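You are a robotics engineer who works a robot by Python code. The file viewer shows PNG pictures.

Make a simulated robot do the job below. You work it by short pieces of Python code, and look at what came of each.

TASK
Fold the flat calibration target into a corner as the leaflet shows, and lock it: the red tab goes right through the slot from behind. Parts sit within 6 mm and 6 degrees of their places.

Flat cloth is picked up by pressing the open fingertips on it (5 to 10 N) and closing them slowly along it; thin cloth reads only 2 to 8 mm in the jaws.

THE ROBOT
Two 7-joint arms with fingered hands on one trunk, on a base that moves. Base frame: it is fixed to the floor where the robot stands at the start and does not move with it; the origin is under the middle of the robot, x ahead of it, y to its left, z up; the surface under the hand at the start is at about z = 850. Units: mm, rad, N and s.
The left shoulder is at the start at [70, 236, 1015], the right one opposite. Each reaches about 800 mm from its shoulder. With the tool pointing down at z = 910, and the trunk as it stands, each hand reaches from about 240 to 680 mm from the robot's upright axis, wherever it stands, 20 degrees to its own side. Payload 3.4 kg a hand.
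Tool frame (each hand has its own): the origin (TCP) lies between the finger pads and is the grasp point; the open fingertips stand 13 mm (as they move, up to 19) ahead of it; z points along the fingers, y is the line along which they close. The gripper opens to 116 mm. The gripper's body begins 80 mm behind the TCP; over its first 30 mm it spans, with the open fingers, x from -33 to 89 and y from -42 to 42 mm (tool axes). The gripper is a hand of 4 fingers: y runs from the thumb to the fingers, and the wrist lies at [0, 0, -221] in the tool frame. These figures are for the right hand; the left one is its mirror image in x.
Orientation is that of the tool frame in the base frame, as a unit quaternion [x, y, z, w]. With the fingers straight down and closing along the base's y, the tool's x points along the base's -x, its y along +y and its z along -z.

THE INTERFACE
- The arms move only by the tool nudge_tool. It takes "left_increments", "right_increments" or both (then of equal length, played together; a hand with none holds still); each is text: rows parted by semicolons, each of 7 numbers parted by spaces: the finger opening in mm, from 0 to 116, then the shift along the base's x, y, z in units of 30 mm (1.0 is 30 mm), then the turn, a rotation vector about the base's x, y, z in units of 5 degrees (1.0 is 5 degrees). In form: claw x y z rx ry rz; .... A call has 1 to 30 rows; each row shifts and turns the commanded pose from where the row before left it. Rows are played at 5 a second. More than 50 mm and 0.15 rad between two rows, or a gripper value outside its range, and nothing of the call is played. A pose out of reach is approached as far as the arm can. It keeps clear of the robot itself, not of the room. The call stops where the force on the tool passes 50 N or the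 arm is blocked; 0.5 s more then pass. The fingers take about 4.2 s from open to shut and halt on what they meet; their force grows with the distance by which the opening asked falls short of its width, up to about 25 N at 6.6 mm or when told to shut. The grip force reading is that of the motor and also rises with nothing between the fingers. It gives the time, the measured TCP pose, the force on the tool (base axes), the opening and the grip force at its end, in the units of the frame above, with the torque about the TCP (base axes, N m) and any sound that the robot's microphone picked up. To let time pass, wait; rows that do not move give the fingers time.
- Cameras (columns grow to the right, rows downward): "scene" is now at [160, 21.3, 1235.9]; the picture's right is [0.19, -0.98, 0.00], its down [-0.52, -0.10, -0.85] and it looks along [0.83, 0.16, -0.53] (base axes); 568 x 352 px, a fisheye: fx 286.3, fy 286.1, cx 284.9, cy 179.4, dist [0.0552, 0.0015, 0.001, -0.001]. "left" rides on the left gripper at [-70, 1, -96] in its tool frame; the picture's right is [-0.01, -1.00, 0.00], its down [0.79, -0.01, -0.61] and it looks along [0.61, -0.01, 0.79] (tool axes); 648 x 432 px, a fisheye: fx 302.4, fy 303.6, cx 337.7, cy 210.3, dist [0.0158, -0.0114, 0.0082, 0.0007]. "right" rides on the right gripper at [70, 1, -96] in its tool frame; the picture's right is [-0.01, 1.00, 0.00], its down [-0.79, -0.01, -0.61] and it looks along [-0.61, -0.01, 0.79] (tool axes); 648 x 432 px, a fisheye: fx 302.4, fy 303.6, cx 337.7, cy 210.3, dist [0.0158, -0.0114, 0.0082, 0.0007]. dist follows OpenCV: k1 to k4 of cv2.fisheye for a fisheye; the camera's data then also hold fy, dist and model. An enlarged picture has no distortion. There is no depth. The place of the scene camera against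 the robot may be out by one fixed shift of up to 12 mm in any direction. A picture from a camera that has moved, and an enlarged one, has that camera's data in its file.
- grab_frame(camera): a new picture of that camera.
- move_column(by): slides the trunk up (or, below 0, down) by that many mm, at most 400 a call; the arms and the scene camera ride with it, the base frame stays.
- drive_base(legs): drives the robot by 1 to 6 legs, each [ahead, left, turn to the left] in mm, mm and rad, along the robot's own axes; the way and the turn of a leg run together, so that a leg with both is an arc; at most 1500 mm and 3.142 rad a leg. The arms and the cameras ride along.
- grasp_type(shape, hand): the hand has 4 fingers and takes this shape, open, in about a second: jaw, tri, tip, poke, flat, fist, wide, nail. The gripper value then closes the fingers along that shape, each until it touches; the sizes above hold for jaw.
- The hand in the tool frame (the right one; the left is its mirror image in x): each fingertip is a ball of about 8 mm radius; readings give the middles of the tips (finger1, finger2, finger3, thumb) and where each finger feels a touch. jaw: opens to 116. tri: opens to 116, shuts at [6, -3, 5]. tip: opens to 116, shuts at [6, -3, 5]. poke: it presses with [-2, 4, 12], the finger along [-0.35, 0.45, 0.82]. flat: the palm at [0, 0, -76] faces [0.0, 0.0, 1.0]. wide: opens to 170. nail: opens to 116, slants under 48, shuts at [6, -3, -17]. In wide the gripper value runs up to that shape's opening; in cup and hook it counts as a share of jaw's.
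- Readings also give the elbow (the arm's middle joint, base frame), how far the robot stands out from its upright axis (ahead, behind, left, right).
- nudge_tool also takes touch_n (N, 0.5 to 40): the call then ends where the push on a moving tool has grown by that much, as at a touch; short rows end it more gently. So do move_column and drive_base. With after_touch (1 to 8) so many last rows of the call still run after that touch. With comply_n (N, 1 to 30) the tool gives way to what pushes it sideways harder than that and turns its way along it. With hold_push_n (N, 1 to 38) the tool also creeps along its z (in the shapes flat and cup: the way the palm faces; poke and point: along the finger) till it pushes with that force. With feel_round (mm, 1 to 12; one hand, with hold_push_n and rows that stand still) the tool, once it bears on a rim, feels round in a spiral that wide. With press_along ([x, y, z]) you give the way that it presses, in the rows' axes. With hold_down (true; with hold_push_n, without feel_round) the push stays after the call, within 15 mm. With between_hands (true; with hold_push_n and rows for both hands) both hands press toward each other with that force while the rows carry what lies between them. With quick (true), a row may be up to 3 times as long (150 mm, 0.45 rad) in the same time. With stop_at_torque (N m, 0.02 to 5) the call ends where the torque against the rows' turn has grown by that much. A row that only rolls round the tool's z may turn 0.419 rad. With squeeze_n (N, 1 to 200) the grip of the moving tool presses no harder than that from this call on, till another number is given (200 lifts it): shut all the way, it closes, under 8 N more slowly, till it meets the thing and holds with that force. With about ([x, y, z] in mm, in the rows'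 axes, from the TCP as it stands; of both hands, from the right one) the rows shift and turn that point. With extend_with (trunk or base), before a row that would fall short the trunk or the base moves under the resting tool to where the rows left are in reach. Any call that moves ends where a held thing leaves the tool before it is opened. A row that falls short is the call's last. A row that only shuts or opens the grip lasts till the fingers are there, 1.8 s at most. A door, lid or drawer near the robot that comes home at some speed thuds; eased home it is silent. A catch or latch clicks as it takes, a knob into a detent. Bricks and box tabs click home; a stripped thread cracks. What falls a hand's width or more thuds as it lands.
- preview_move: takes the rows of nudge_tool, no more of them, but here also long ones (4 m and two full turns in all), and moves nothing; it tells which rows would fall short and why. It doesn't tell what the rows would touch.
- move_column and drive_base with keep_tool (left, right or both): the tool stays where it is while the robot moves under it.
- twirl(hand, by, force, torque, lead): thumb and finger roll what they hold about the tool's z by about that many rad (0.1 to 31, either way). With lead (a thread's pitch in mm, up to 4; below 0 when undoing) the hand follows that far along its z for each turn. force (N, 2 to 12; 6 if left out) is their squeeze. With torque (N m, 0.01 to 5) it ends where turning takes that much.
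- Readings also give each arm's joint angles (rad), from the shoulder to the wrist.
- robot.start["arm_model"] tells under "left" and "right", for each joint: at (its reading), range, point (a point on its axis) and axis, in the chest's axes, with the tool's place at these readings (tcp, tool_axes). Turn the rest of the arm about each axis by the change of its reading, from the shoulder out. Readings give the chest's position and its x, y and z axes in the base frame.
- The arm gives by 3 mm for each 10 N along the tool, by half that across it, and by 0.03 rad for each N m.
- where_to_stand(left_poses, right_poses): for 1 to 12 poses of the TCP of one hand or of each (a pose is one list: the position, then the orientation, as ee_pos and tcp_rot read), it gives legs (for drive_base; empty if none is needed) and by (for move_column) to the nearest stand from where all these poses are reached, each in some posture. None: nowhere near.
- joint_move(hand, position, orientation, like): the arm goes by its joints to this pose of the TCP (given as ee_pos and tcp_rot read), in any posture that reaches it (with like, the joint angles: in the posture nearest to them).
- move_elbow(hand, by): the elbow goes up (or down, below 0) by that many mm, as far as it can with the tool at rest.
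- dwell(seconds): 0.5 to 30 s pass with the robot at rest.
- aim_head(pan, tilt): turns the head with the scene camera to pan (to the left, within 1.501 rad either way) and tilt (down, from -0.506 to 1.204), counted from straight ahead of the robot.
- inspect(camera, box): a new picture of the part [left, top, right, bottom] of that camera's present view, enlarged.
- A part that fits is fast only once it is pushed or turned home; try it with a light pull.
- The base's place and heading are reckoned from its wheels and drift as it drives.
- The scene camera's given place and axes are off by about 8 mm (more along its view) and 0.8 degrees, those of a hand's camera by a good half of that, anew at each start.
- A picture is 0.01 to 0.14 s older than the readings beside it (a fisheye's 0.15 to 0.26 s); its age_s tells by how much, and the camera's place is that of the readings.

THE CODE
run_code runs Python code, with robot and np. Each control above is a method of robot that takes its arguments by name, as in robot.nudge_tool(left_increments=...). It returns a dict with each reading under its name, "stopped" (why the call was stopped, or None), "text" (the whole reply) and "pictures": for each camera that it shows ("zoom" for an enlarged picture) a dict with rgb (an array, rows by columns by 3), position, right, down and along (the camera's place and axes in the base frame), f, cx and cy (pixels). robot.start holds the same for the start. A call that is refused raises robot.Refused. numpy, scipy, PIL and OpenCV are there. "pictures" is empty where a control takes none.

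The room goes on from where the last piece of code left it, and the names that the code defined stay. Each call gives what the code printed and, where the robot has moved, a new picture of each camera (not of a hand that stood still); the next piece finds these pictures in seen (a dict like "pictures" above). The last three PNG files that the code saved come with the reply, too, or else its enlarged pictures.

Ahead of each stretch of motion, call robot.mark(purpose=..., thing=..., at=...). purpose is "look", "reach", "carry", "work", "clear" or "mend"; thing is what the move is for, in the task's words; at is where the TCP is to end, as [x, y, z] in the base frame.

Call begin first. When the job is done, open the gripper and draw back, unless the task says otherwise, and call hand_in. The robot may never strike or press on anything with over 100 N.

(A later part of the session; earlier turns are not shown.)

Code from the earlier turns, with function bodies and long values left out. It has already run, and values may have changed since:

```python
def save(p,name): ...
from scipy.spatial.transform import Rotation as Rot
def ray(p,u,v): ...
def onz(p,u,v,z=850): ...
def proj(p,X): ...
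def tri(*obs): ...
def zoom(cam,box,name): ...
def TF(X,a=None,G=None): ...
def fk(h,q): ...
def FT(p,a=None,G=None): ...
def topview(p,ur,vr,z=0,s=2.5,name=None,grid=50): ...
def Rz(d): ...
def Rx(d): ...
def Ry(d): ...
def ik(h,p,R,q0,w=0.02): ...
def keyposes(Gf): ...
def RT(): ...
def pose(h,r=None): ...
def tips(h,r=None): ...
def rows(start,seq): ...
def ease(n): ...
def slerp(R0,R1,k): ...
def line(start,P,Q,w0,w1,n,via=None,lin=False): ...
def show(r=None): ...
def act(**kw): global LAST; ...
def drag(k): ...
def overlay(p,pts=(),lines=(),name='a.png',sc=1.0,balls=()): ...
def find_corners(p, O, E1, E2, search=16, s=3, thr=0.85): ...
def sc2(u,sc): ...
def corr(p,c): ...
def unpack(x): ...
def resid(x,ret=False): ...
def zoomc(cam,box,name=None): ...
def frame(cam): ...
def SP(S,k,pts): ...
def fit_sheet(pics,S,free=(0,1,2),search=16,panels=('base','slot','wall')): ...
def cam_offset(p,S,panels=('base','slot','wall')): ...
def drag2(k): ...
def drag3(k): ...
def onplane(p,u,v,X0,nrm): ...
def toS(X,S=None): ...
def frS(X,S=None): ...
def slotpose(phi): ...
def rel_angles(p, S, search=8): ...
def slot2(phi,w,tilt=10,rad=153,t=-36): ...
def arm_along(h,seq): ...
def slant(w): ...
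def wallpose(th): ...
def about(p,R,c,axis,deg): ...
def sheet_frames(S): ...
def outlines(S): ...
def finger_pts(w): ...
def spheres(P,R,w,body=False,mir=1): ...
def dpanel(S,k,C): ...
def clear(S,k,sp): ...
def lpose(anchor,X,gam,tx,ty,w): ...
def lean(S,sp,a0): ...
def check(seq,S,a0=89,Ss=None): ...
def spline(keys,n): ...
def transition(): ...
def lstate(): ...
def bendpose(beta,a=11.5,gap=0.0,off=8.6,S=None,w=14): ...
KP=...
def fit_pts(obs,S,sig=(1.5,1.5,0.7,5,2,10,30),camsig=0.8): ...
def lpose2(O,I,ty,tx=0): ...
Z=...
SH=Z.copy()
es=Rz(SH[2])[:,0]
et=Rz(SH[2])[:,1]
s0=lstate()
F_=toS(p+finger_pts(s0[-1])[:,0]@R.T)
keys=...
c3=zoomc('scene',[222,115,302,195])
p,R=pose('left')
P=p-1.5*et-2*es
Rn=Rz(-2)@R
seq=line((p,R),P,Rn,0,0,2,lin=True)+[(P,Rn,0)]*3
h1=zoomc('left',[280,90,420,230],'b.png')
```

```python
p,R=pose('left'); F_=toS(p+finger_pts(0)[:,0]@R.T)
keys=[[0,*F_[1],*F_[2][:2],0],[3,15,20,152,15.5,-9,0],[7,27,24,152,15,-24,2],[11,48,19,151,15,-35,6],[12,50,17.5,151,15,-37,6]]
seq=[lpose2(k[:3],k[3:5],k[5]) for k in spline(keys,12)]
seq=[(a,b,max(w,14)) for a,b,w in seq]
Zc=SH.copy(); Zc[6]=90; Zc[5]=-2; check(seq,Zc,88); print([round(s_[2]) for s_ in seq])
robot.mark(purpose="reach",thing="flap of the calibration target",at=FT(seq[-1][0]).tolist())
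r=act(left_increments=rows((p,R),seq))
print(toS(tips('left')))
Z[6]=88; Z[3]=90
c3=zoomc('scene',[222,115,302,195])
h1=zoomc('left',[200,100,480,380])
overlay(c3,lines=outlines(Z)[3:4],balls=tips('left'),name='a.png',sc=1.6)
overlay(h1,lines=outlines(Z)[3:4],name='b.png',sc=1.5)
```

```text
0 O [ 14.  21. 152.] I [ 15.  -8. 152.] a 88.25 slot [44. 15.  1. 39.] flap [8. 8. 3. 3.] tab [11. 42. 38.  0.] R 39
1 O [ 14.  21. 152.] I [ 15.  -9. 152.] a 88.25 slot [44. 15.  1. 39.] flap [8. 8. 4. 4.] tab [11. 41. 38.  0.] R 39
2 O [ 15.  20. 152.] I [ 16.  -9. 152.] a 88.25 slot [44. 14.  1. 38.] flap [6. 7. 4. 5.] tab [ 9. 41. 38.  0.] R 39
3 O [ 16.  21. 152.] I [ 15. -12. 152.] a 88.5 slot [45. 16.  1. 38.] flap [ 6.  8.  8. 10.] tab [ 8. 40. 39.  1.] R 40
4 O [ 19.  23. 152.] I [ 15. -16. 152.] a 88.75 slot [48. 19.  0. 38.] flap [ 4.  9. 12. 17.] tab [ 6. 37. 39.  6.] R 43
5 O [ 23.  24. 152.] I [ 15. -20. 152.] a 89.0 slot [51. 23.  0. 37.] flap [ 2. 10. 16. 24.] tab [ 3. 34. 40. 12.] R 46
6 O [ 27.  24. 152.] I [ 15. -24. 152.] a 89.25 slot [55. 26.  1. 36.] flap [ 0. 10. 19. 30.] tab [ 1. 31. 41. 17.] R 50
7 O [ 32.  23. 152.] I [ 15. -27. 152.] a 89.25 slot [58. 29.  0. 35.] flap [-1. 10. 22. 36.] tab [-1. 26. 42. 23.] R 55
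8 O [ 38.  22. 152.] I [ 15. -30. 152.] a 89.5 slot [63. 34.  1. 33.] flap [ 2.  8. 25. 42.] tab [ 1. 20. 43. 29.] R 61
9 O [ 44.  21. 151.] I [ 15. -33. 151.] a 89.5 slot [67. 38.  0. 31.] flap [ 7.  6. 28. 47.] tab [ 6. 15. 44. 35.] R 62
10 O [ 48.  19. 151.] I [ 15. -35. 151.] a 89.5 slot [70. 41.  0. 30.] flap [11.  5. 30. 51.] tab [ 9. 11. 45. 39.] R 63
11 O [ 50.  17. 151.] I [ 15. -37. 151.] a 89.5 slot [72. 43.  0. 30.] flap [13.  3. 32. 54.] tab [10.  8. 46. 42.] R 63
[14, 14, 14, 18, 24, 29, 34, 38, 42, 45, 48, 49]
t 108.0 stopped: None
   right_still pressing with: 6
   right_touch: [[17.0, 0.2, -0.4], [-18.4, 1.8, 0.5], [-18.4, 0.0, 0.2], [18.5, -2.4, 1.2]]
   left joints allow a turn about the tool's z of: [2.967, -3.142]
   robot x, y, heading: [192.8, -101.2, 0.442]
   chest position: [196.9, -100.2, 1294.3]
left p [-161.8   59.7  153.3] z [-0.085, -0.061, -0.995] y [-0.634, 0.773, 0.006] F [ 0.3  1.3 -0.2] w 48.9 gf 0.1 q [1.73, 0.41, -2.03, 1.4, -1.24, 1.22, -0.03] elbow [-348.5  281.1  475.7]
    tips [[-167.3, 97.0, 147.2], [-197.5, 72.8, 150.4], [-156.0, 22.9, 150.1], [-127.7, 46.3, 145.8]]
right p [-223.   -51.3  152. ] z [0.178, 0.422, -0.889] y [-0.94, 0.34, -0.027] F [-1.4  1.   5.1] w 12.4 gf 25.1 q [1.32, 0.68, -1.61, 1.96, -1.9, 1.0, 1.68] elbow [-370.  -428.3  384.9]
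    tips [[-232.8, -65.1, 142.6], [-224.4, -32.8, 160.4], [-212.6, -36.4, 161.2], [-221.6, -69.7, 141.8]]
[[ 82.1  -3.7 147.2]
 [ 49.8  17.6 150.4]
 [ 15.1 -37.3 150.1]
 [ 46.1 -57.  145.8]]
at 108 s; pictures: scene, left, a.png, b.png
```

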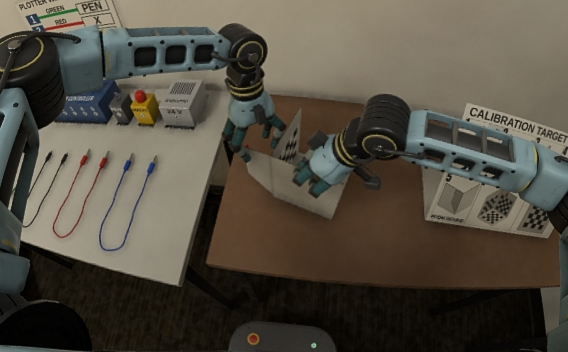

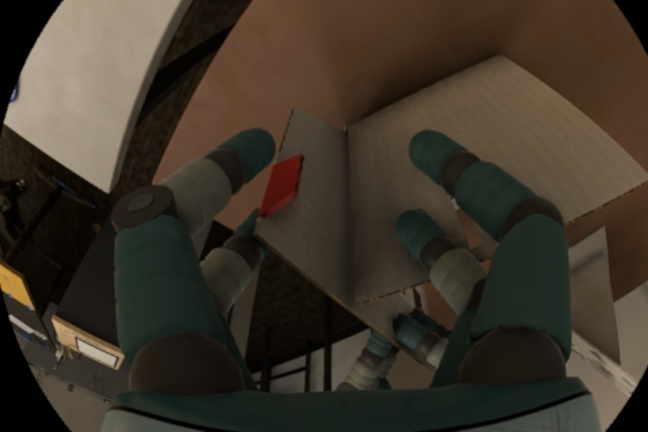

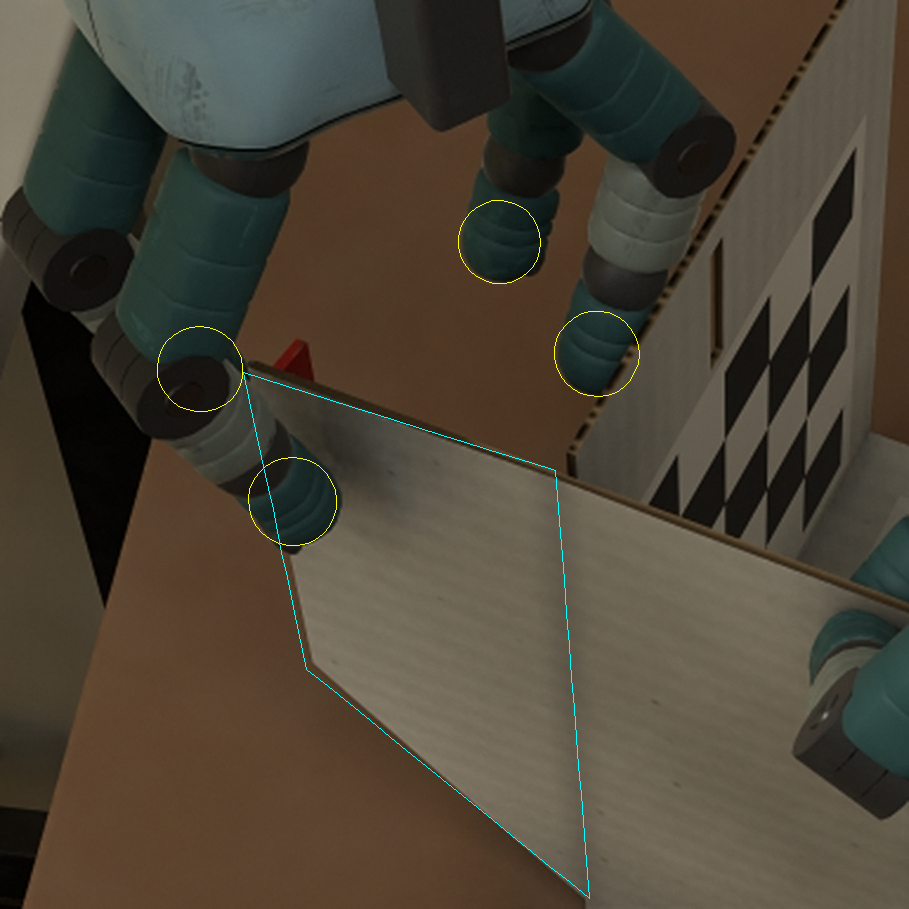

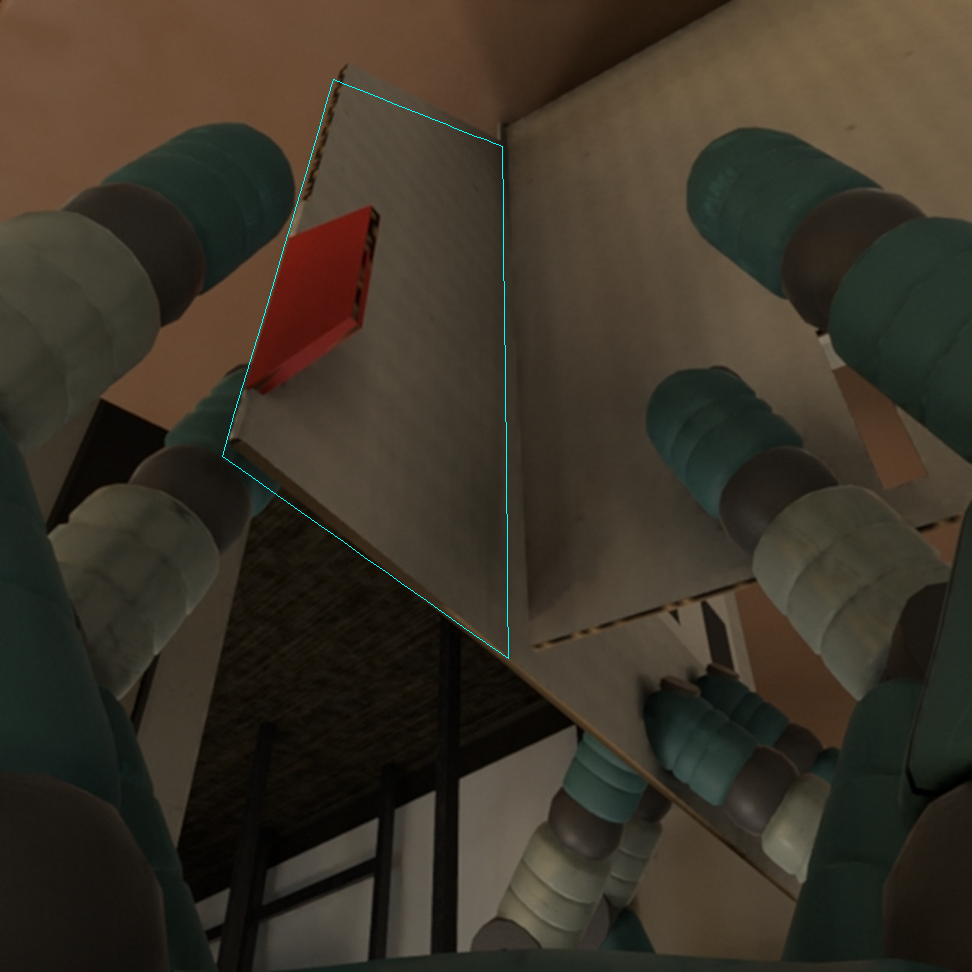

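```python
KP.update({'s1':('slot',[163.5,-57,-1]),'s2':('slot',[163.5,-63,-1]),'s3':('slot',[130,-57,-1]),'s4':('slot',[130,-63,-1]),'g':('slot',[0,0,-1])})
Z=fit_pts([(h1,1.5,dict(tt=(356,321),tb=(376,210),rt=(255,389),ft=(233,442),fb=(347,66),sn=(534,648),s1=(883,487),s2=(928,474),g=(505,124))),(c3,1.6,dict(ft=(247,365),fb=(311,661),tt=(301,341),sn=(572,456)))],Z)
for k in ('ct','ft','rt','tt','tb','sn'): print(k,toS(SP(Z,*KP[k]),Z))
SH=Z.copy(); es=Rz(SH[2])[:,0]; et=Rz(SH[2])[:,1]
def foldpose(phi,r=47,off=7.3,S=None):
    Zc=(SH if S is None else S).copy(); Zc[5]=phi
    O=toS(SP(Zc,'flap',[2+r,150,-off]))
    I=[np.interp(phi,[0,30,70,90],[14,13.5,11,10]),np.interp(phi,[0,30,55,70,90],[-44,-66,-83,-91,-94])]
    return lpose2(O,I,np.interp(phi,[0,60],[6,9])),Zc
FP=[foldpose(a) for a in range(0,91,10)]
check([f[0] for f in FP],SH,90,[f[1] for f in FP]); print([round(f[0][2]) for f in FP])
for a in (66,70,74,78,84,90):
    Zc=SH.copy(); Zc[5]=a; print(a,toS(SP(Zc,*KP['tt'])),toS(SP(Zc,*KP['rt'])))
```

```text
[-195.6, 20.7, 72.9, 89.7, 88.7, -0.2, 92.0] [0.1, 0.1, -0.5, -0.8, -0.4, -0.5] [('tt', [-0.1, 0.4]), ('tb', [0.1, -0.2]), ('rt', [-0.8, 0.3]), ('ft', [0.3, -0.3]), ('fb', [-0.7, -0.2]), ('sn', [-0.2, 0.1]), ('s1', [0.3, 0.3]), ('s2', [0.4, -0.0]), ('g', [0.3, 0.8]), ('ft', [0.3, -0.2]), ('fb', [0.1, -0.3]), ('tt', [-0.1, -0.2]), ('sn', [-0.5, 0.4])]
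ct [  2.    4.9 171.2]
ft [ 62.5   5.1 171.2]
rt [ 62.5   4.9 163.2]
tt [ 62.  -11.2 160. ]
tb [ 62.  -11.8 135. ]
sn [  1.   -0.  171.2]
0 O [ 49.  12. 150.] I [ 14. -44. 150.] a 89.75 slot [71. 41.  0. 30.] flap [14. -2. 39. 59.] tab [10.  5. 49. 47.] R 66
1 O [ 50.   3. 150.] I [ 14. -51. 150.] a 90.0 slot [72. 41.  1. 30.] flap [14. -2. 44. 59.] tab [12.  6. 45. 44.] R 68
2 O [ 49.  -5. 150.] I [ 14. -59. 150.] a 90.0 slot [71. 40.  1. 30.] flap [15. -2. 46. 55.] tab [14.  6. 39. 40.] R 72
3 O [ 46. -13. 151.] I [ 14. -66. 151.] a 90.0 slot [69. 37.  1. 30.] flap [17. -2. 46. 52.] tab [16.  6. 34. 38.] R 76
4 O [ 43. -20. 151.] I [ 13. -73. 151.] a 90.0 slot [66. 34.  0. 31.] flap [19. -2. 43. 48.] tab [19.  6. 28. 37.] R 81
5 O [ 38. -27. 151.] I [ 12. -80. 151.] a 90.0 slot [63. 29.  0. 32.] flap [22. -2. 38. 46.] tab [22.  6. 24. 39.] R 83
6 O [ 32. -33. 151.] I [ 12. -86. 151.] a 89.75 slot [57. 22.  0. 34.] flap [26. -2. 34. 45.] tab [26.  6. 22. 43.] R 79
7 O [ 25. -37. 151.] I [ 11. -91. 151.] a 89.75 slot [52. 15.  1. 36.] flap [30. -2. 32. 46.] tab [31.  6. 25. 45.] R 74
8 O [ 17. -41. 151.] I [ 10. -92. 151.] a 89.5 slot [44.  7.  0. 37.] flap [34. -2. 29. 46.] tab [35.  6. 28. 46.] R 68
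9 O [  9. -43. 151.] I [ 10. -94. 151.] a 90.0 slot [38.  0.  1. 39.] flap [36. -2. 31. 50.] tab [39.  6. 30. 50.] R 60
[50, 50, 49, 47, 45, 43, 41, 40, 37, 36]
66 [ 11.8 -56.6 161.1] [ 26.6 -50.5 164.4]
70 [  7.5 -57.1 161.1] [ 22.7 -52.1 164.5]
74 [  3.2 -57.4 161.1] [ 18.7 -53.4 164.5]
78 [ -1.2 -57.3 161.1] [ 14.6 -54.4 164.5]
84 [ -7.6 -56.6 161.1] [  8.3 -55.4 164.5]
90 [-14.  -55.3 161. ] [  2.  -55.8 164.5]
at 108 s; pictures: none, as the robot has not moved
```

```python
seq=[foldpose(-4+70*k)[0] for k in ease(15)]
seq=[(a,b,w) for a,b,w in seq]
robot.mark(purpose="work",thing="flap with the red tab",at=FT(foldpose(90)[0][0]).tolist())
r=act(left_increments=rows(pose('left'),seq))
print(toS(tips('left')))
Z[5]=66
c3=zoomc('scene',[245,110,315,180])
h1=zoomc('left',[250,130,470,350])
overlay(c3,lines=outlines(Z)[3:4],balls=tips('left'),name='a.png',sc=1.6)
overlay(h1,name='b.png',sc=1.5)
h2=zoomc('right',[190,190,330,330],'c.png')
```

```text
t 111.7 stopped: None
   left_touch: [-, [21.5, 26.0, 3.8], -, -]
   right_still pressing with: 6
   right_touch: [[18.5, 2.5, -0.5], [-17.4, 2.3, -0.1], [-19.5, -2.3, 1.8], [18.0, -0.3, 1.7]]
   left joints allow a turn about the tool's z of: [3.142, -3.142]
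   robot x, y, heading: [192.8, -101.2, 0.442]
   chest position: [197.4, -99.9, 1294.3]
left p [-119.4   38.3  151.5] z [-0.088, -0.13, -0.988] y [-0.823, 0.568, -0.001] F [ 0.4  2.  -0.5] w 40.7 gf 0.1 q [1.66, 0.28, -1.98, 1.11, -1.16, 1.24, 0.1] elbow [-336.3  244.   455.3]
    tips [[-132.1, 68.7, 143.9], [-156.4, 40.0, 149.8], [-107.8, 6.4, 148.9], [-86.5, 36.5, 143.6]]
right p [-224.   -51.7  144.2] z [0.181, 0.417, -0.89] y [-0.936, 0.35, -0.027] F [-0.9 -1.9  2. ] w 11.4 gf 25.4 q [1.31, 0.68, -1.61, 1.95, -1.92, 0.99, 1.7] elbow [-368.8 -428.2  387.9]
    tips [[-236.0, -64.7, 134.4], [-225.4, -32.6, 151.9], [-213.5, -36.8, 153.3], [-224.9, -67.5, 136.1]]
[[ 64.6 -46.5 143.9]
 [ 30.  -31.8 149.8]
 [ 12.3 -88.2 148.9]
 [ 47.3 -99.6 143.6]]
at 112 s; pictures: scene, right, left, a.png, b.png, c.png
```

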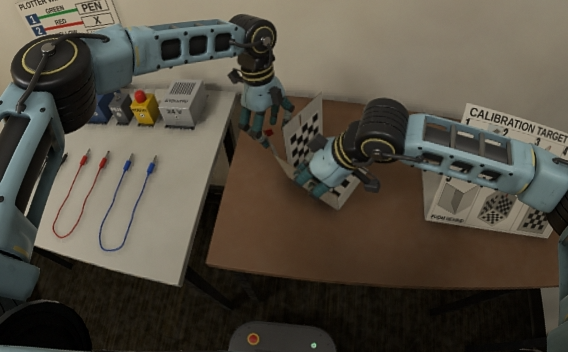

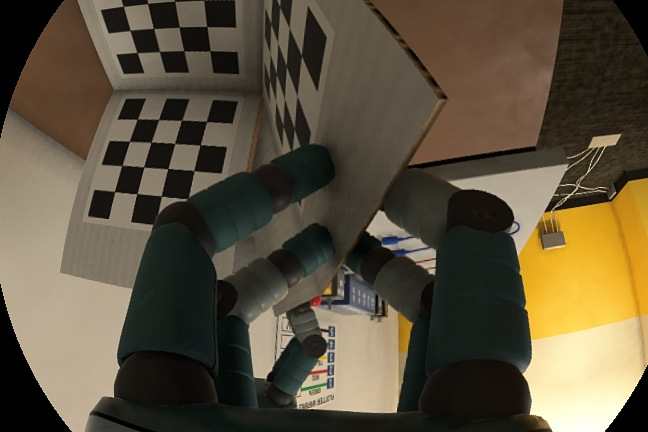

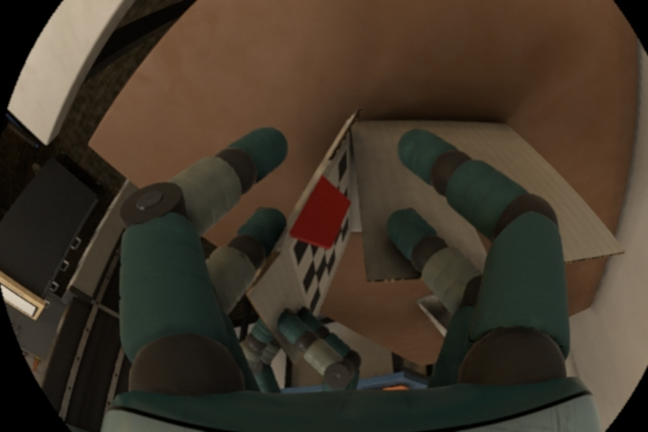

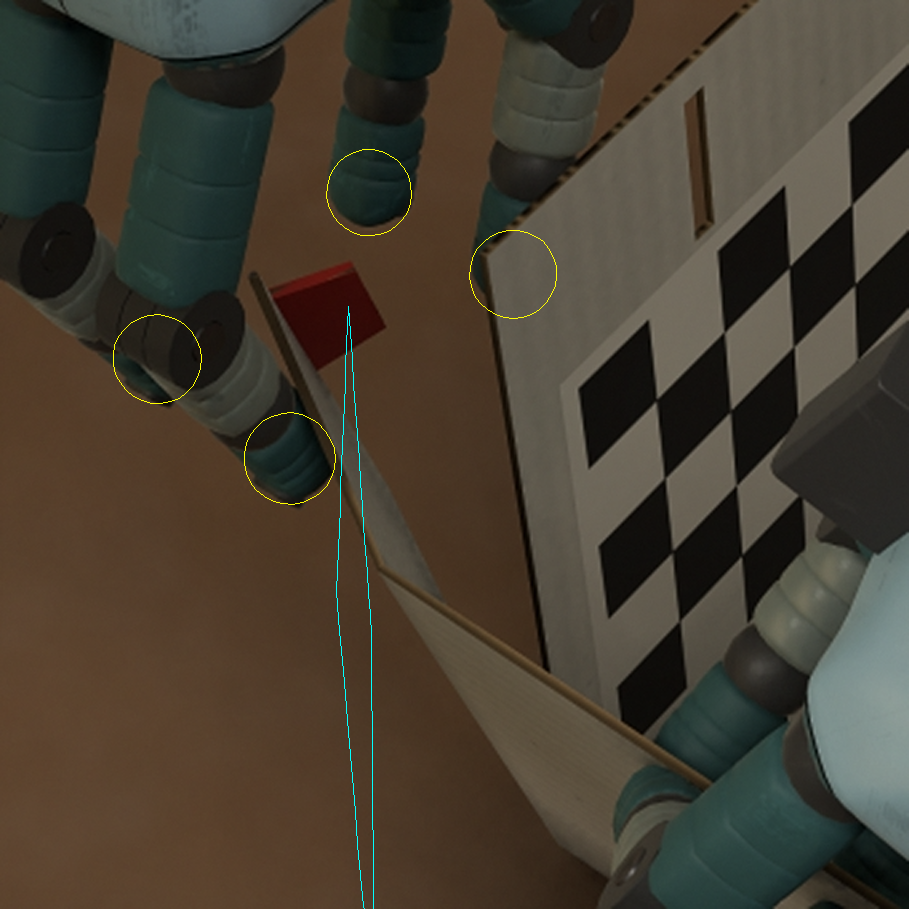

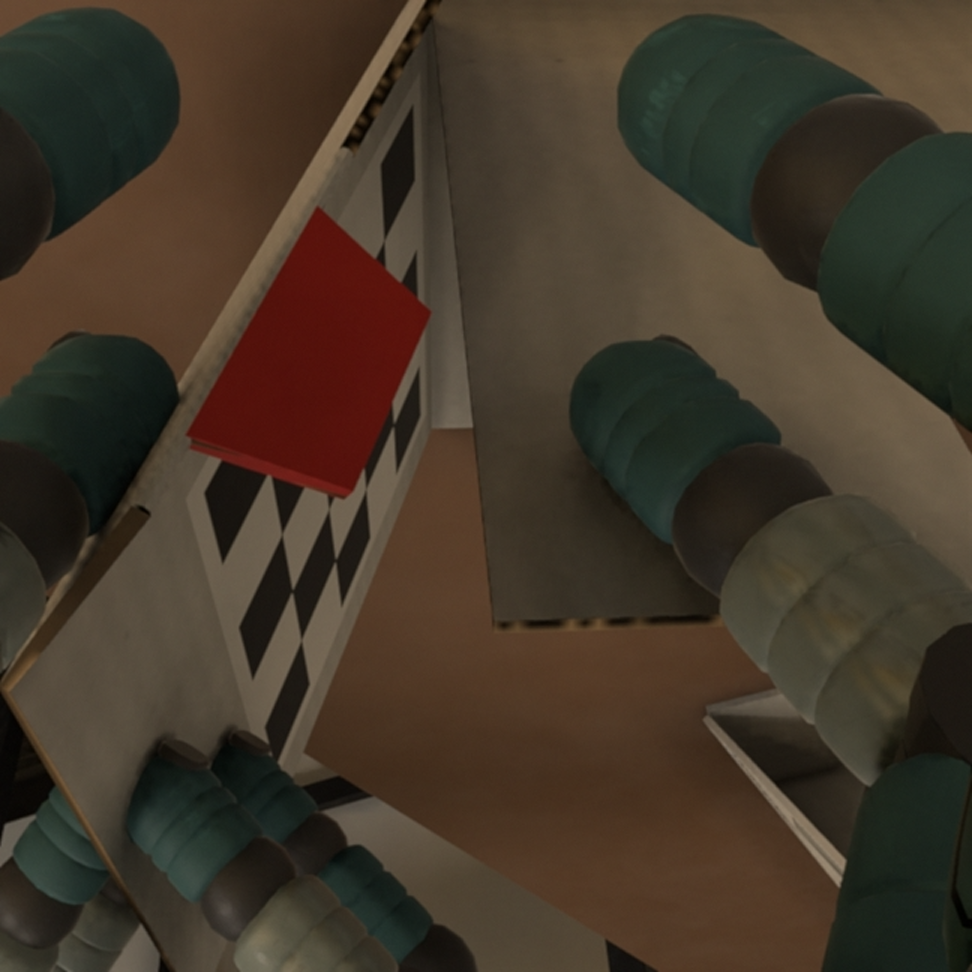

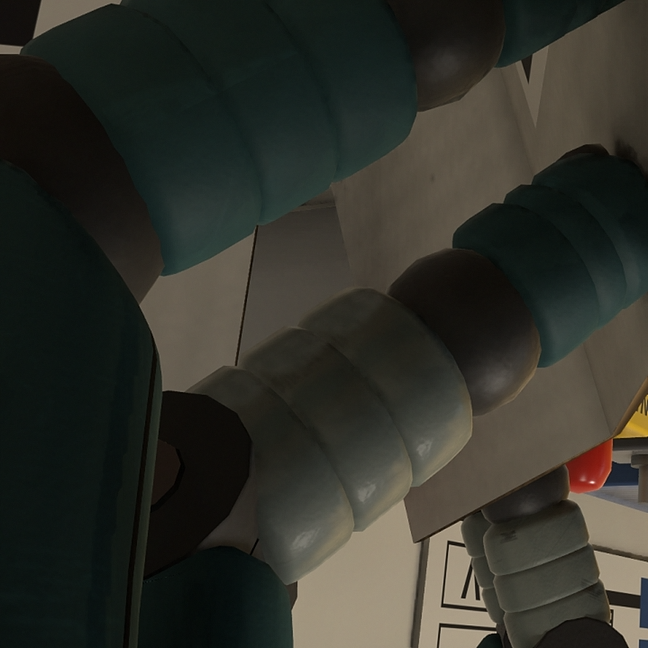

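```python
fl=frame('left'); fr=frame('right')
a=TF(onz(fl,354,121,851)); b=TF(onz(fl,506,123,851)); print(a,b,np.linalg.norm(a-b)); ps=np.degrees(np.arctan2(a[1]-b[1],a[0]-b[0]))-90
Zr=fit_sheet([fr],[a[0],a[1],ps,92,70,55,92],free=(0,1,2,3,4),search=12)
c4=zoomc('scene',[235,85,375,225])
Zs=fit_sheet([c4],Zr,free=(0,1,2,3),search=6,panels=('base','slot'))
Z=fit_pts([(h1,1.5,dict(tt=(341,495),tb=(428,313),rt=(195,446),ft=(140,510),ct=(4,687),sn=(496,626),wb=(304,753))),(fl,1,dict(g=(354,121),sb=(506,123),sf=(623,252))),(c3,1.6,dict(ft=(253,274),tt=(353,267),tb=(384,323),sn=(485,253),ct=(382,567)))],Zs,sig=(2,2,1,3,3,20,5))
overlay(c4,lines=outlines(Z),name='a.png',sc=1.6)
print(toS(tips('left'),Z),toS(tips('right'),Z))
for k in ('ct','ft','rt','tt','tb','sn'): print(k,toS(SP(Z,*KP[k]),Z))
def inpanel(S,k,X):
    R,t=sheet_frames(S)[k]; return (X-t)@R
print('right in wall',inpanel(Z,'wall',tips('right')));print('O in flap',inpanel(Z,'flap',tips('left')[1]))
```

```text
[-137.4  -12.1    1. ] [-10.6 -87.7   1. ] 147.64472821687966
fit [-138.4, -9.1, 59.1, 80.0, 69.5, 55.0, 92.0] [('base', 8, 0.59), ('slot', 15, 0.59), ('wall', 12, 0.45)]
fit [-136.2, -10.4, 58.7, 81.6, 69.5, 55.0, 92.0] [('slot', 12, 0.13)]
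[-142.1, -13.7, 57.3, 80.6, 70.1, 29.3, 90.9] [-0.8, -0.1, 3.4, 3.6, 1.0, 0.3, 3.1, -0.4, 1.9] [('tt', [0.8, -0.2]), ('tb', [0.2, 0.3]), ('rt', [-0.6, -1.6]), ('ft', [0.7, -1.1]), ('ct', [-0.5, 0.2]), ('sn', [-0.6, 0.5]), ('wb', [34.9, -96.2]), ('g', [-0.5, 0.3]), ('sb', [0.1, 5.8]), ('sf', [-0.1, -1.4]), ('ft', [-0.2, 0.2]), ('tt', [-0.1, -0.3]), ('tb', [0.7, 0.5]), ('sn', [0.1, 0.6]), ('ct', [-0.9, -0.3])]
[[ 74.7  36.1 143.9]
 [ 37.4  41.1 149.8]
 [ 35.5 -18.  148.9]
 [ 72.3 -19.6 143.6]] [[-93.6  51.5 134.4]
 [-60.9  60.  151.9]
 [-58.   47.7 153.3]
 [-90.   40.7 136.1]]
ct [  2.   58.9 161. ]
ft [ 54.8  31.1 171.1]
rt [ 54.8  28.3 163.6]
tt [ 46.7  14.1 165. ]
tb [ 46.7   5.6 141.5]
sn [ 27.8  -0.  168.9]
right in wall [[-93.6 143.4  -2.2]
 [-60.9 162.8  -4.2]
 [-58.  159.9   7.9]
 [-90.  141.3   8.6]]
O in flap [ 39.2 154.4  -6.1]
at 112 s; pictures: a.png
```

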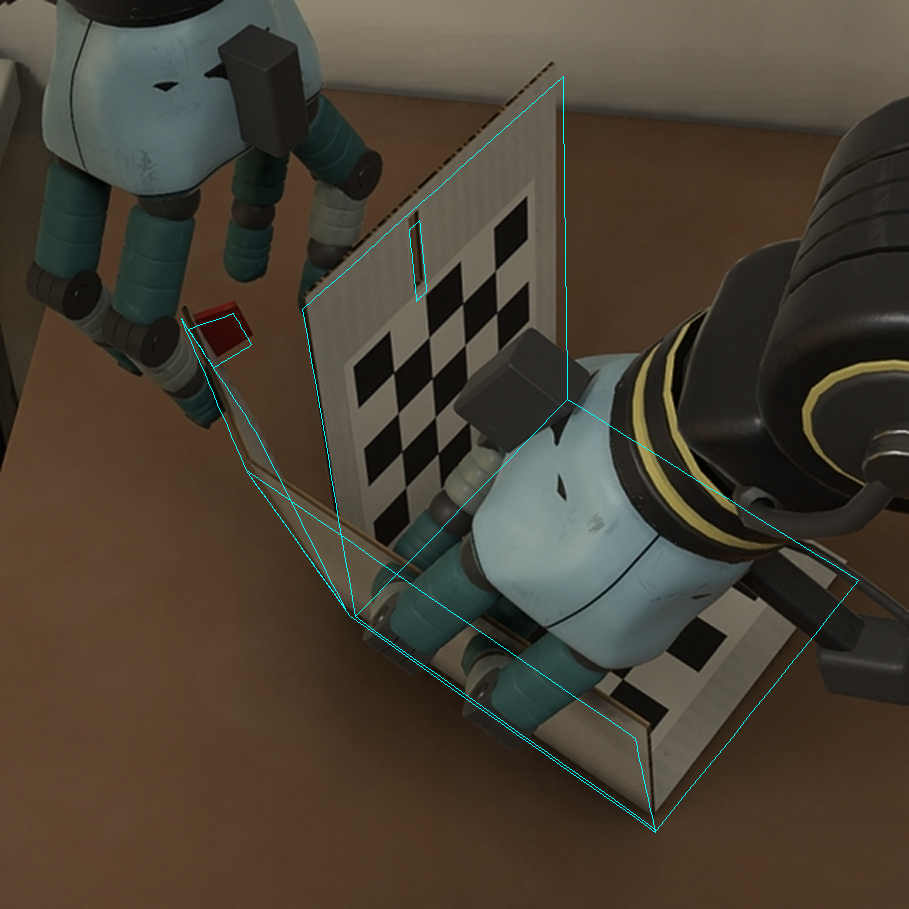

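```python
p,R=pose('right')
robot.mark(purpose="mend",thing="flap wall of the calibration target",at=FT([-223,-51.3,152]).tolist())
ax=R[:,0]
seq=[(p+[0,0,z],Rot.from_rotvec(np.radians(-a)*ax).as_matrix()@R,0) for z,a in ((1,1),(2.5,3),(4,6),(5,9))]
r=robot.nudge_tool(right_increments=rows((p,R),seq)); LAST=r; show()
p2,R2=pose('right')
seq=line((p2,R2),[-223,-51.3,152.5],Rot.from_rotvec(np.radians(-28)*ax).as_matrix()@R,0,0,9); seq+=[seq[-1]]*4
r=act(right_increments=rows((p2,R2),seq))
print(r['right_torque'],r['left_torque'])
c4=zoomc('scene',[225,85,375,235],'a.png')
```

```text
t 113.1 stopped: None
   left_touch: [-, [22.5, 24.2, 4.7], -, -]
   right_touch: [[18.3, 3.2, -0.6], [-18.1, 2.2, -0.4], [-18.9, -2.5, 2.7], [18.7, -2.1, 2.8]]
   right joints allow a turn about the tool's z of: [1.571, -4.363]
   robot x, y, heading: [192.8, -101.2, 0.442]
   chest position: [198.6, -99.9, 1295.8]
left p [-120.    38.   152.5] z [-0.088, -0.13, -0.988] y [-0.823, 0.568, -0.001] F [-1.1  3.  -0.8] w 40.4 gf 0.1 q [1.66, 0.29, -1.98, 1.11, -1.16, 1.24, 0.1] elbow [-336.3  244.   455.3]
    tips [[-132.7, 68.3, 144.9], [-154.4, 38.0, 151.5], [-108.4, 6.1, 149.9], [-87.1, 36.1, 144.6]]
right p [-222.8  -50.9  148.6] z [0.036, 0.468, -0.883] y [-0.953, 0.283, 0.111] F [ 2.  -3.   0.3] w 11.8 gf 24.7 q [1.3, 0.67, -1.56, 1.84, -1.67, 1.01, 1.46] elbow [-367.8 -425.4  382.9]
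    tips [[-236.2, -64.2, 139.5], [-224.4, -32.3, 157.4], [-211.2, -36.2, 156.6], [-223.3, -67.9, 138.5]]
t 115.7 stopped: None
   left_mean force: [-2.67, 0.74, -0.52]
   left_touch: [-, [22.8, 22.6, 4.7], -, -]
   right_mean force: [3.02, -1.29, 1.04]
   right_touch: [[18.8, 3.7, -1.4], [-18.7, 3.3, -1.3], [-20.4, -2.7, 5.1], [18.3, -1.0, 3.5]]
   right joints allow a turn about the tool's z of: [2.618, -4.014]
   robot x, y, heading: [192.8, -101.2, 0.442]
   chest position: [198.6, -99.8, 1295.8]
left p [-120.2   37.8  152.4] z [-0.088, -0.13, -0.988] y [-0.823, 0.568, -0.001] F [-2.2  3.  -0.1] w 39.8 gf 0.0 q [1.66, 0.29, -1.98, 1.11, -1.16, 1.24, 0.1] elbow [-336.3  244.   455.3]
    tips [[-132.9, 68.1, 144.8], [-154.5, 37.4, 150.2], [-108.5, 5.9, 149.8], [-87.3, 36.0, 144.5]]
right p [-222.4  -52.9  151.7] z [-0.272, 0.534, -0.8] y [-0.914, 0.115, 0.388] F [ 1.5 -3.2  1.4] w 11.3 gf 24.7 q [1.23, 0.56, -1.46, 1.51, -1.26, 1.21, 1.06] elbow [-361.9 -404.4  366. ]
    tips [[-236.1, -66.8, 144.7], [-223.6, -35.1, 161.5], [-211.1, -37.3, 158.1], [-223.9, -69.0, 140.6]]
[0.08, -0.18, -0.37] [0.01, 0.04, -0.08]
at 116 s; pictures: scene, right, a.png
```

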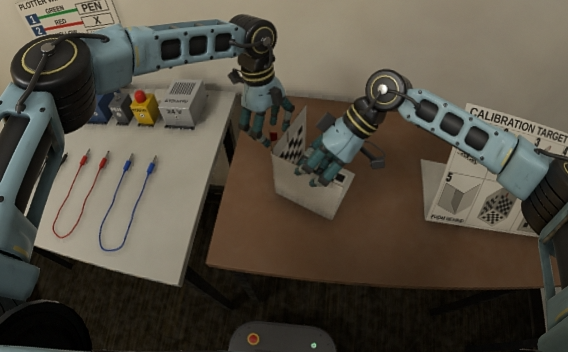

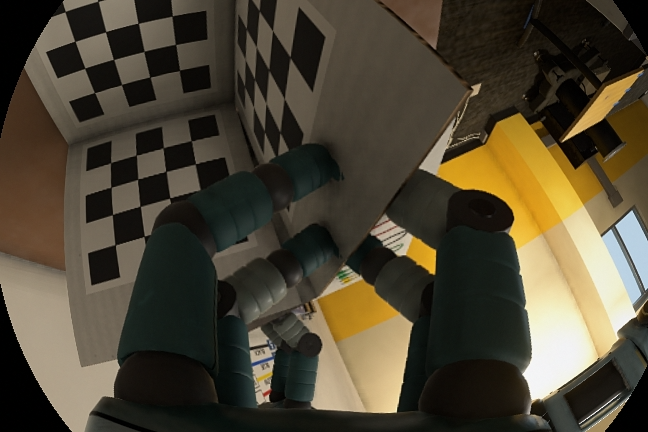

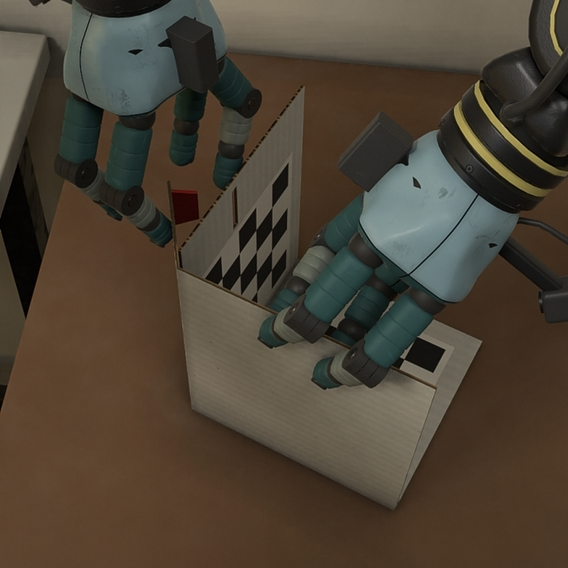

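```python
fl=frame('left'); fr=frame('right')
a=TF(onz(c4,192,408,851)); b=TF(onz(c4,396,509,851)); ps=np.degrees(np.arctan2(a[1]-b[1],a[0]-b[0])); print(a,b,ps,np.linalg.norm(a-b))
Zr=fit_sheet([fr],[a[0],a[1],ps,88,85,58,92],free=(0,1,2,3,4),search=12)
rel_angles(fr,Zr)
c3=zoomc('scene',[245,110,315,180])
h1=zoomc('left',[250,130,470,350])
overlay(c3,name='a.png',sc=1.6)
overlay(h1,name='b.png',sc=1.5)
overlay(fl,lines=outlines(Zr),name='c.png',sc=1.5)
```

```text
[-185.6   17.5    1. ] [-242.8 -124.7    1. ] 68.08805612002216 153.32215313410654
fit [-187.3, 16.2, 67.4, 87.8, 87.9, 58.0, 92.0] [('base', 13, 0.15), ('slot', 12, 0.2), ('wall', 14, 0.26)]
cam offset [-0.4  1.   1.1] [0.18, -0.25, 0.08] 13 0.14
base 13 shift [-0.1  0.1  0.4] rot [ 0.2 -0.3  0.1] 0.12
slot 12 shift [-0.2 -0.1 -0.4] rot [-0.1  0.9 -0. ] 0.2
wall 14 shift [-0.1 -1.1  0.5] rot [-1.   0.3 -0.1] 0.14
at 116 s; pictures: a.png, b.png, c.png
```

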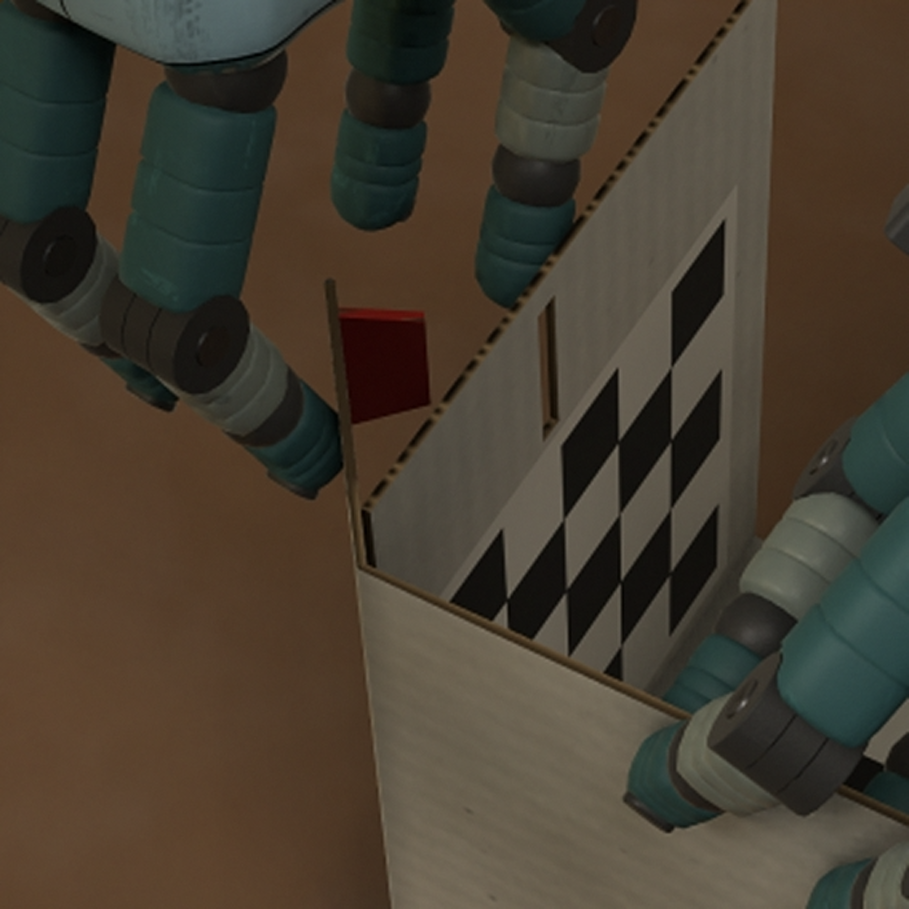

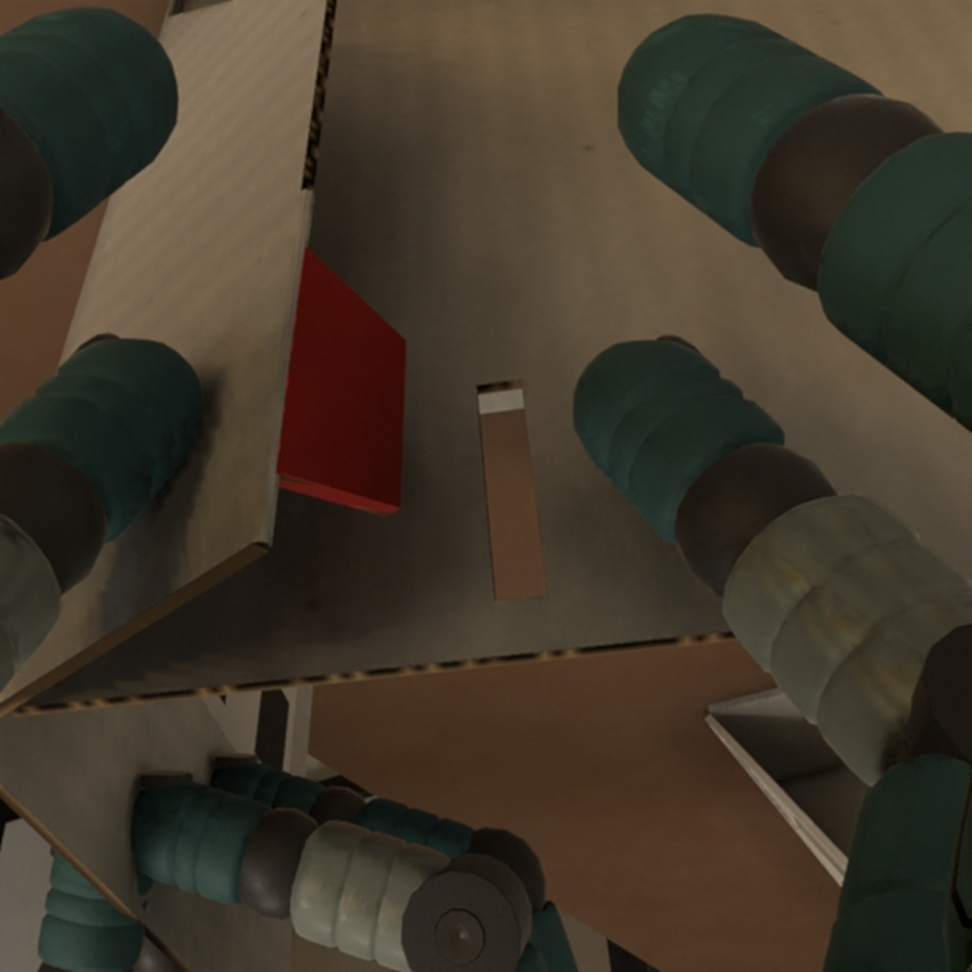

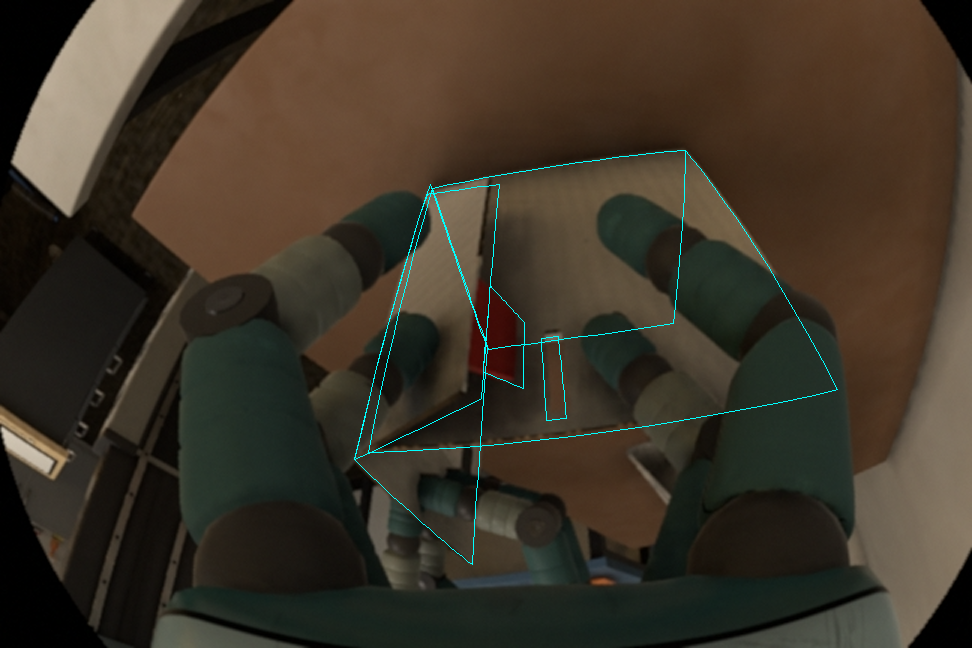

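```python
Z=fit_pts([(h1,1.5,dict(tt=(392,513),tb=(403,343),rt=(280,482),ft=(262,546),sn=(15,710),s1=(496,599),s2=(547,596),s3=(476,385),s4=(522,379))),(fl,1.5,dict(sb=(686,150),sf=(836,388),fb=(490,177))),(c3,1.6,dict(ft=(330,280),tt=(424,315),tb=(430,402),sn=(367,509),ct=(361,566)))],Zr,sig=(2,2,1,1,1,20,5))
print(toS(tips('left'),Z),toS(tips('right'),Z))
for k in ('ct','ft','rt','tt','tb','sn'): print(k,toS(SP(Z,*KP[k]),Z),'in slot frame',inpanel(Z,'slot',SP(Z,*KP[k])))
print('right in wall',inpanel(Z,'wall',tips('right')));print('O in flap',inpanel(Z,'flap',tips('left')[1]))
print('F left sheet',Rz(-Z[2])@RT().T@np.array([-2.8,1.0,-0.8]),'torque right sheet',Rz(-Z[2])@RT().T@np.array(LAST['right_torque'])*1000)
```

```text
[-185.7, 15.6, 67.3, 87.5, 87.0, 53.9, 92.4] [0.1, 0.0, -0.4, -1.2, 0.3, -0.4, 0.3, -0.6, 0.1] [('tt', [0.1, 0.3]), ('tb', [-0.3, -0.3]), ('rt', [-0.5, -0.9]), ('ft', [0.3, -0.2]), ('sn', [-1.0, 0.0]), ('s1', [0.0, 0.7]), ('s2', [0.3, 0.3]), ('s3', [0.3, 0.5]), ('s4', [0.2, 0.5]), ('sb', [0.1, -0.0]), ('sf', [0.6, -0.4]), ('fb', [-0.1, 0.6]), ('ft', [0.0, -0.1]), ('tt', [0.2, -0.0]), ('tb', [0.2, -0.1]), ('sn', [-0.5, 0.4]), ('ct', [-0.2, 0.0])]
[[ 68.8 -28.4 144.8]
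 [ 32.2 -20.4 150.2]
 [ 20.8 -74.9 149.8]
 [ 56.7 -82.9 144.5]] [[-95.4  14.8 144.7]
 [-61.4  15.5 161.5]
 [-58.6   3.2 158.1]
 [-92.8   2.7 140.6]]
ct [  2.  10. 171.] in slot frame [169.7  10.    5.3]
ft [ 37.6 -38.8 173.5] in slot frame [173.8 -38.8 -30.2]
rt [ 37.6 -39.3 165.6] in slot frame [165.8 -39.3 -30.5]
tt [ 24.3 -48.3 162.5] in slot frame [162.2 -48.3 -17.3]
tb [ 24.3 -49.6 137.6] in slot frame [137.3 -49.6 -18.4]
sn [  7.3   0.  171. ] in slot frame [170.   0.  -0.]
right in wall [[-95.4 145.1  -6.2]
 [-61.4 161.8  -6. ]
 [-58.6 157.8   6.1]
 [-92.8 140.3   5.7]]
O in flap [ 43.4 148.7  -7.2]
F left sheet [ 1.1  2.8 -0.8] torque right sheet [-182.4  -74.3 -370. ]
at 116 s; pictures: none, as the robot has not moved
```

```python
SH=Z.copy(); es=Rz(SH[2])[:,0]; et=Rz(SH[2])[:,1]; WL=41
def lmove(dO,dgam,n,w=None,hold=3,**kw):
    p,R=pose('left'); o=tips('left')[1]; seq=[]
    for k in ease(n):
        P,Q=about(p,R,o,[0,0,1],dgam*k); seq.append((P+k*(Rz(SH[2])@np.array(dO,float)),Q,WL if w is None else w))
    return act(left_increments=rows((p,R),seq+[seq[-1]]*hold),**kw)
def look():
    global fl,fr,c3,h1
    fl=frame('left'); fr=frame('right')
    c3=zoomc('scene',[250,115,315,180]); h1=zoomc('left',[240,135,460,355])
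    overlay(c3,name='a.png',sc=1.6); overlay(h1,name='b.png',sc=1.5)
    if 'left_mean force' in LAST: print('F left',Rz(-SH[2])@RT().T@np.array(LAST['left_mean force']),'F right',Rz(-SH[2])@RT().T@np.array(LAST['right_mean force']),'T right',Rz(-SH[2])@RT().T@np.array(LAST['right_torque'])*1000)
robot.mark(purpose="work",thing="flap with the red tab",at=FT(pose('left')[0]-20*es).tolist())
r=lmove([-7.5,-2,0],3.5,5); look()
Zr=fit_sheet([fr],SH,free=(0,1,2,3,4),search=12)
```

```text
t 117.4 stopped: None
   left_mean force: [-1.84, 2.44, -1.28]
   left_touch: [-, [24.5, 24.0, 5.6], -, -]
   right_mean force: [2.29, -1.57, 1.15]
   right_touch: [[18.5, 3.4, -0.9], [-18.4, 3.4, -1.1], [-19.0, -2.3, 3.9], [17.7, -0.5, 3.1]]
   left joints allow a turn about the tool's z of: [3.142, -2.967]
   robot x, y, heading: [192.8, -101.2, 0.442]
   chest position: [198.6, -99.8, 1295.8]
left p [-121.2   30.3  152. ] z [-0.081, -0.129, -0.988] y [-0.855, 0.519, 0.002] F [-0.7  2.2 -1.1] w 39.7 gf 0.2 q [1.66, 0.28, -1.98, 1.12, -1.16, 1.23, 0.17] elbow [-335.9  242.   456.6]
    tips [[-135.7, 59.8, 144.6], [-155.4, 27.9, 149.9], [-107.7, -0.9, 149.2], [-88.3, 30.4, 144.1]]
right p [-222.8  -52.8  151.7] z [-0.275, 0.533, -0.8] y [-0.914, 0.114, 0.389] F [ 0.7 -2.2  1.5] w 11.2 gf 24.6 q [1.23, 0.56, -1.46, 1.51, -1.25, 1.22, 1.05] elbow [-361.9 -404.4  366. ]
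    tips [[-236.4, -66.7, 144.8], [-224.1, -35.1, 161.5], [-211.6, -37.2, 158.1], [-224.3, -68.9, 140.6]]
F left [ 2.5  1.8 -1.3] F right [-1.6 -2.2  1.1] T right [-142.7  -85.6 -220. ]
fit [-190.6, 17.2, 68.0, 89.2, 88.5, 53.9, 92.4] [('base', 13, 0.15), ('slot', 11, 0.15), ('wall', 14, 0.27)]
at 117 s; pictures: scene, left, a.png, b.png
```

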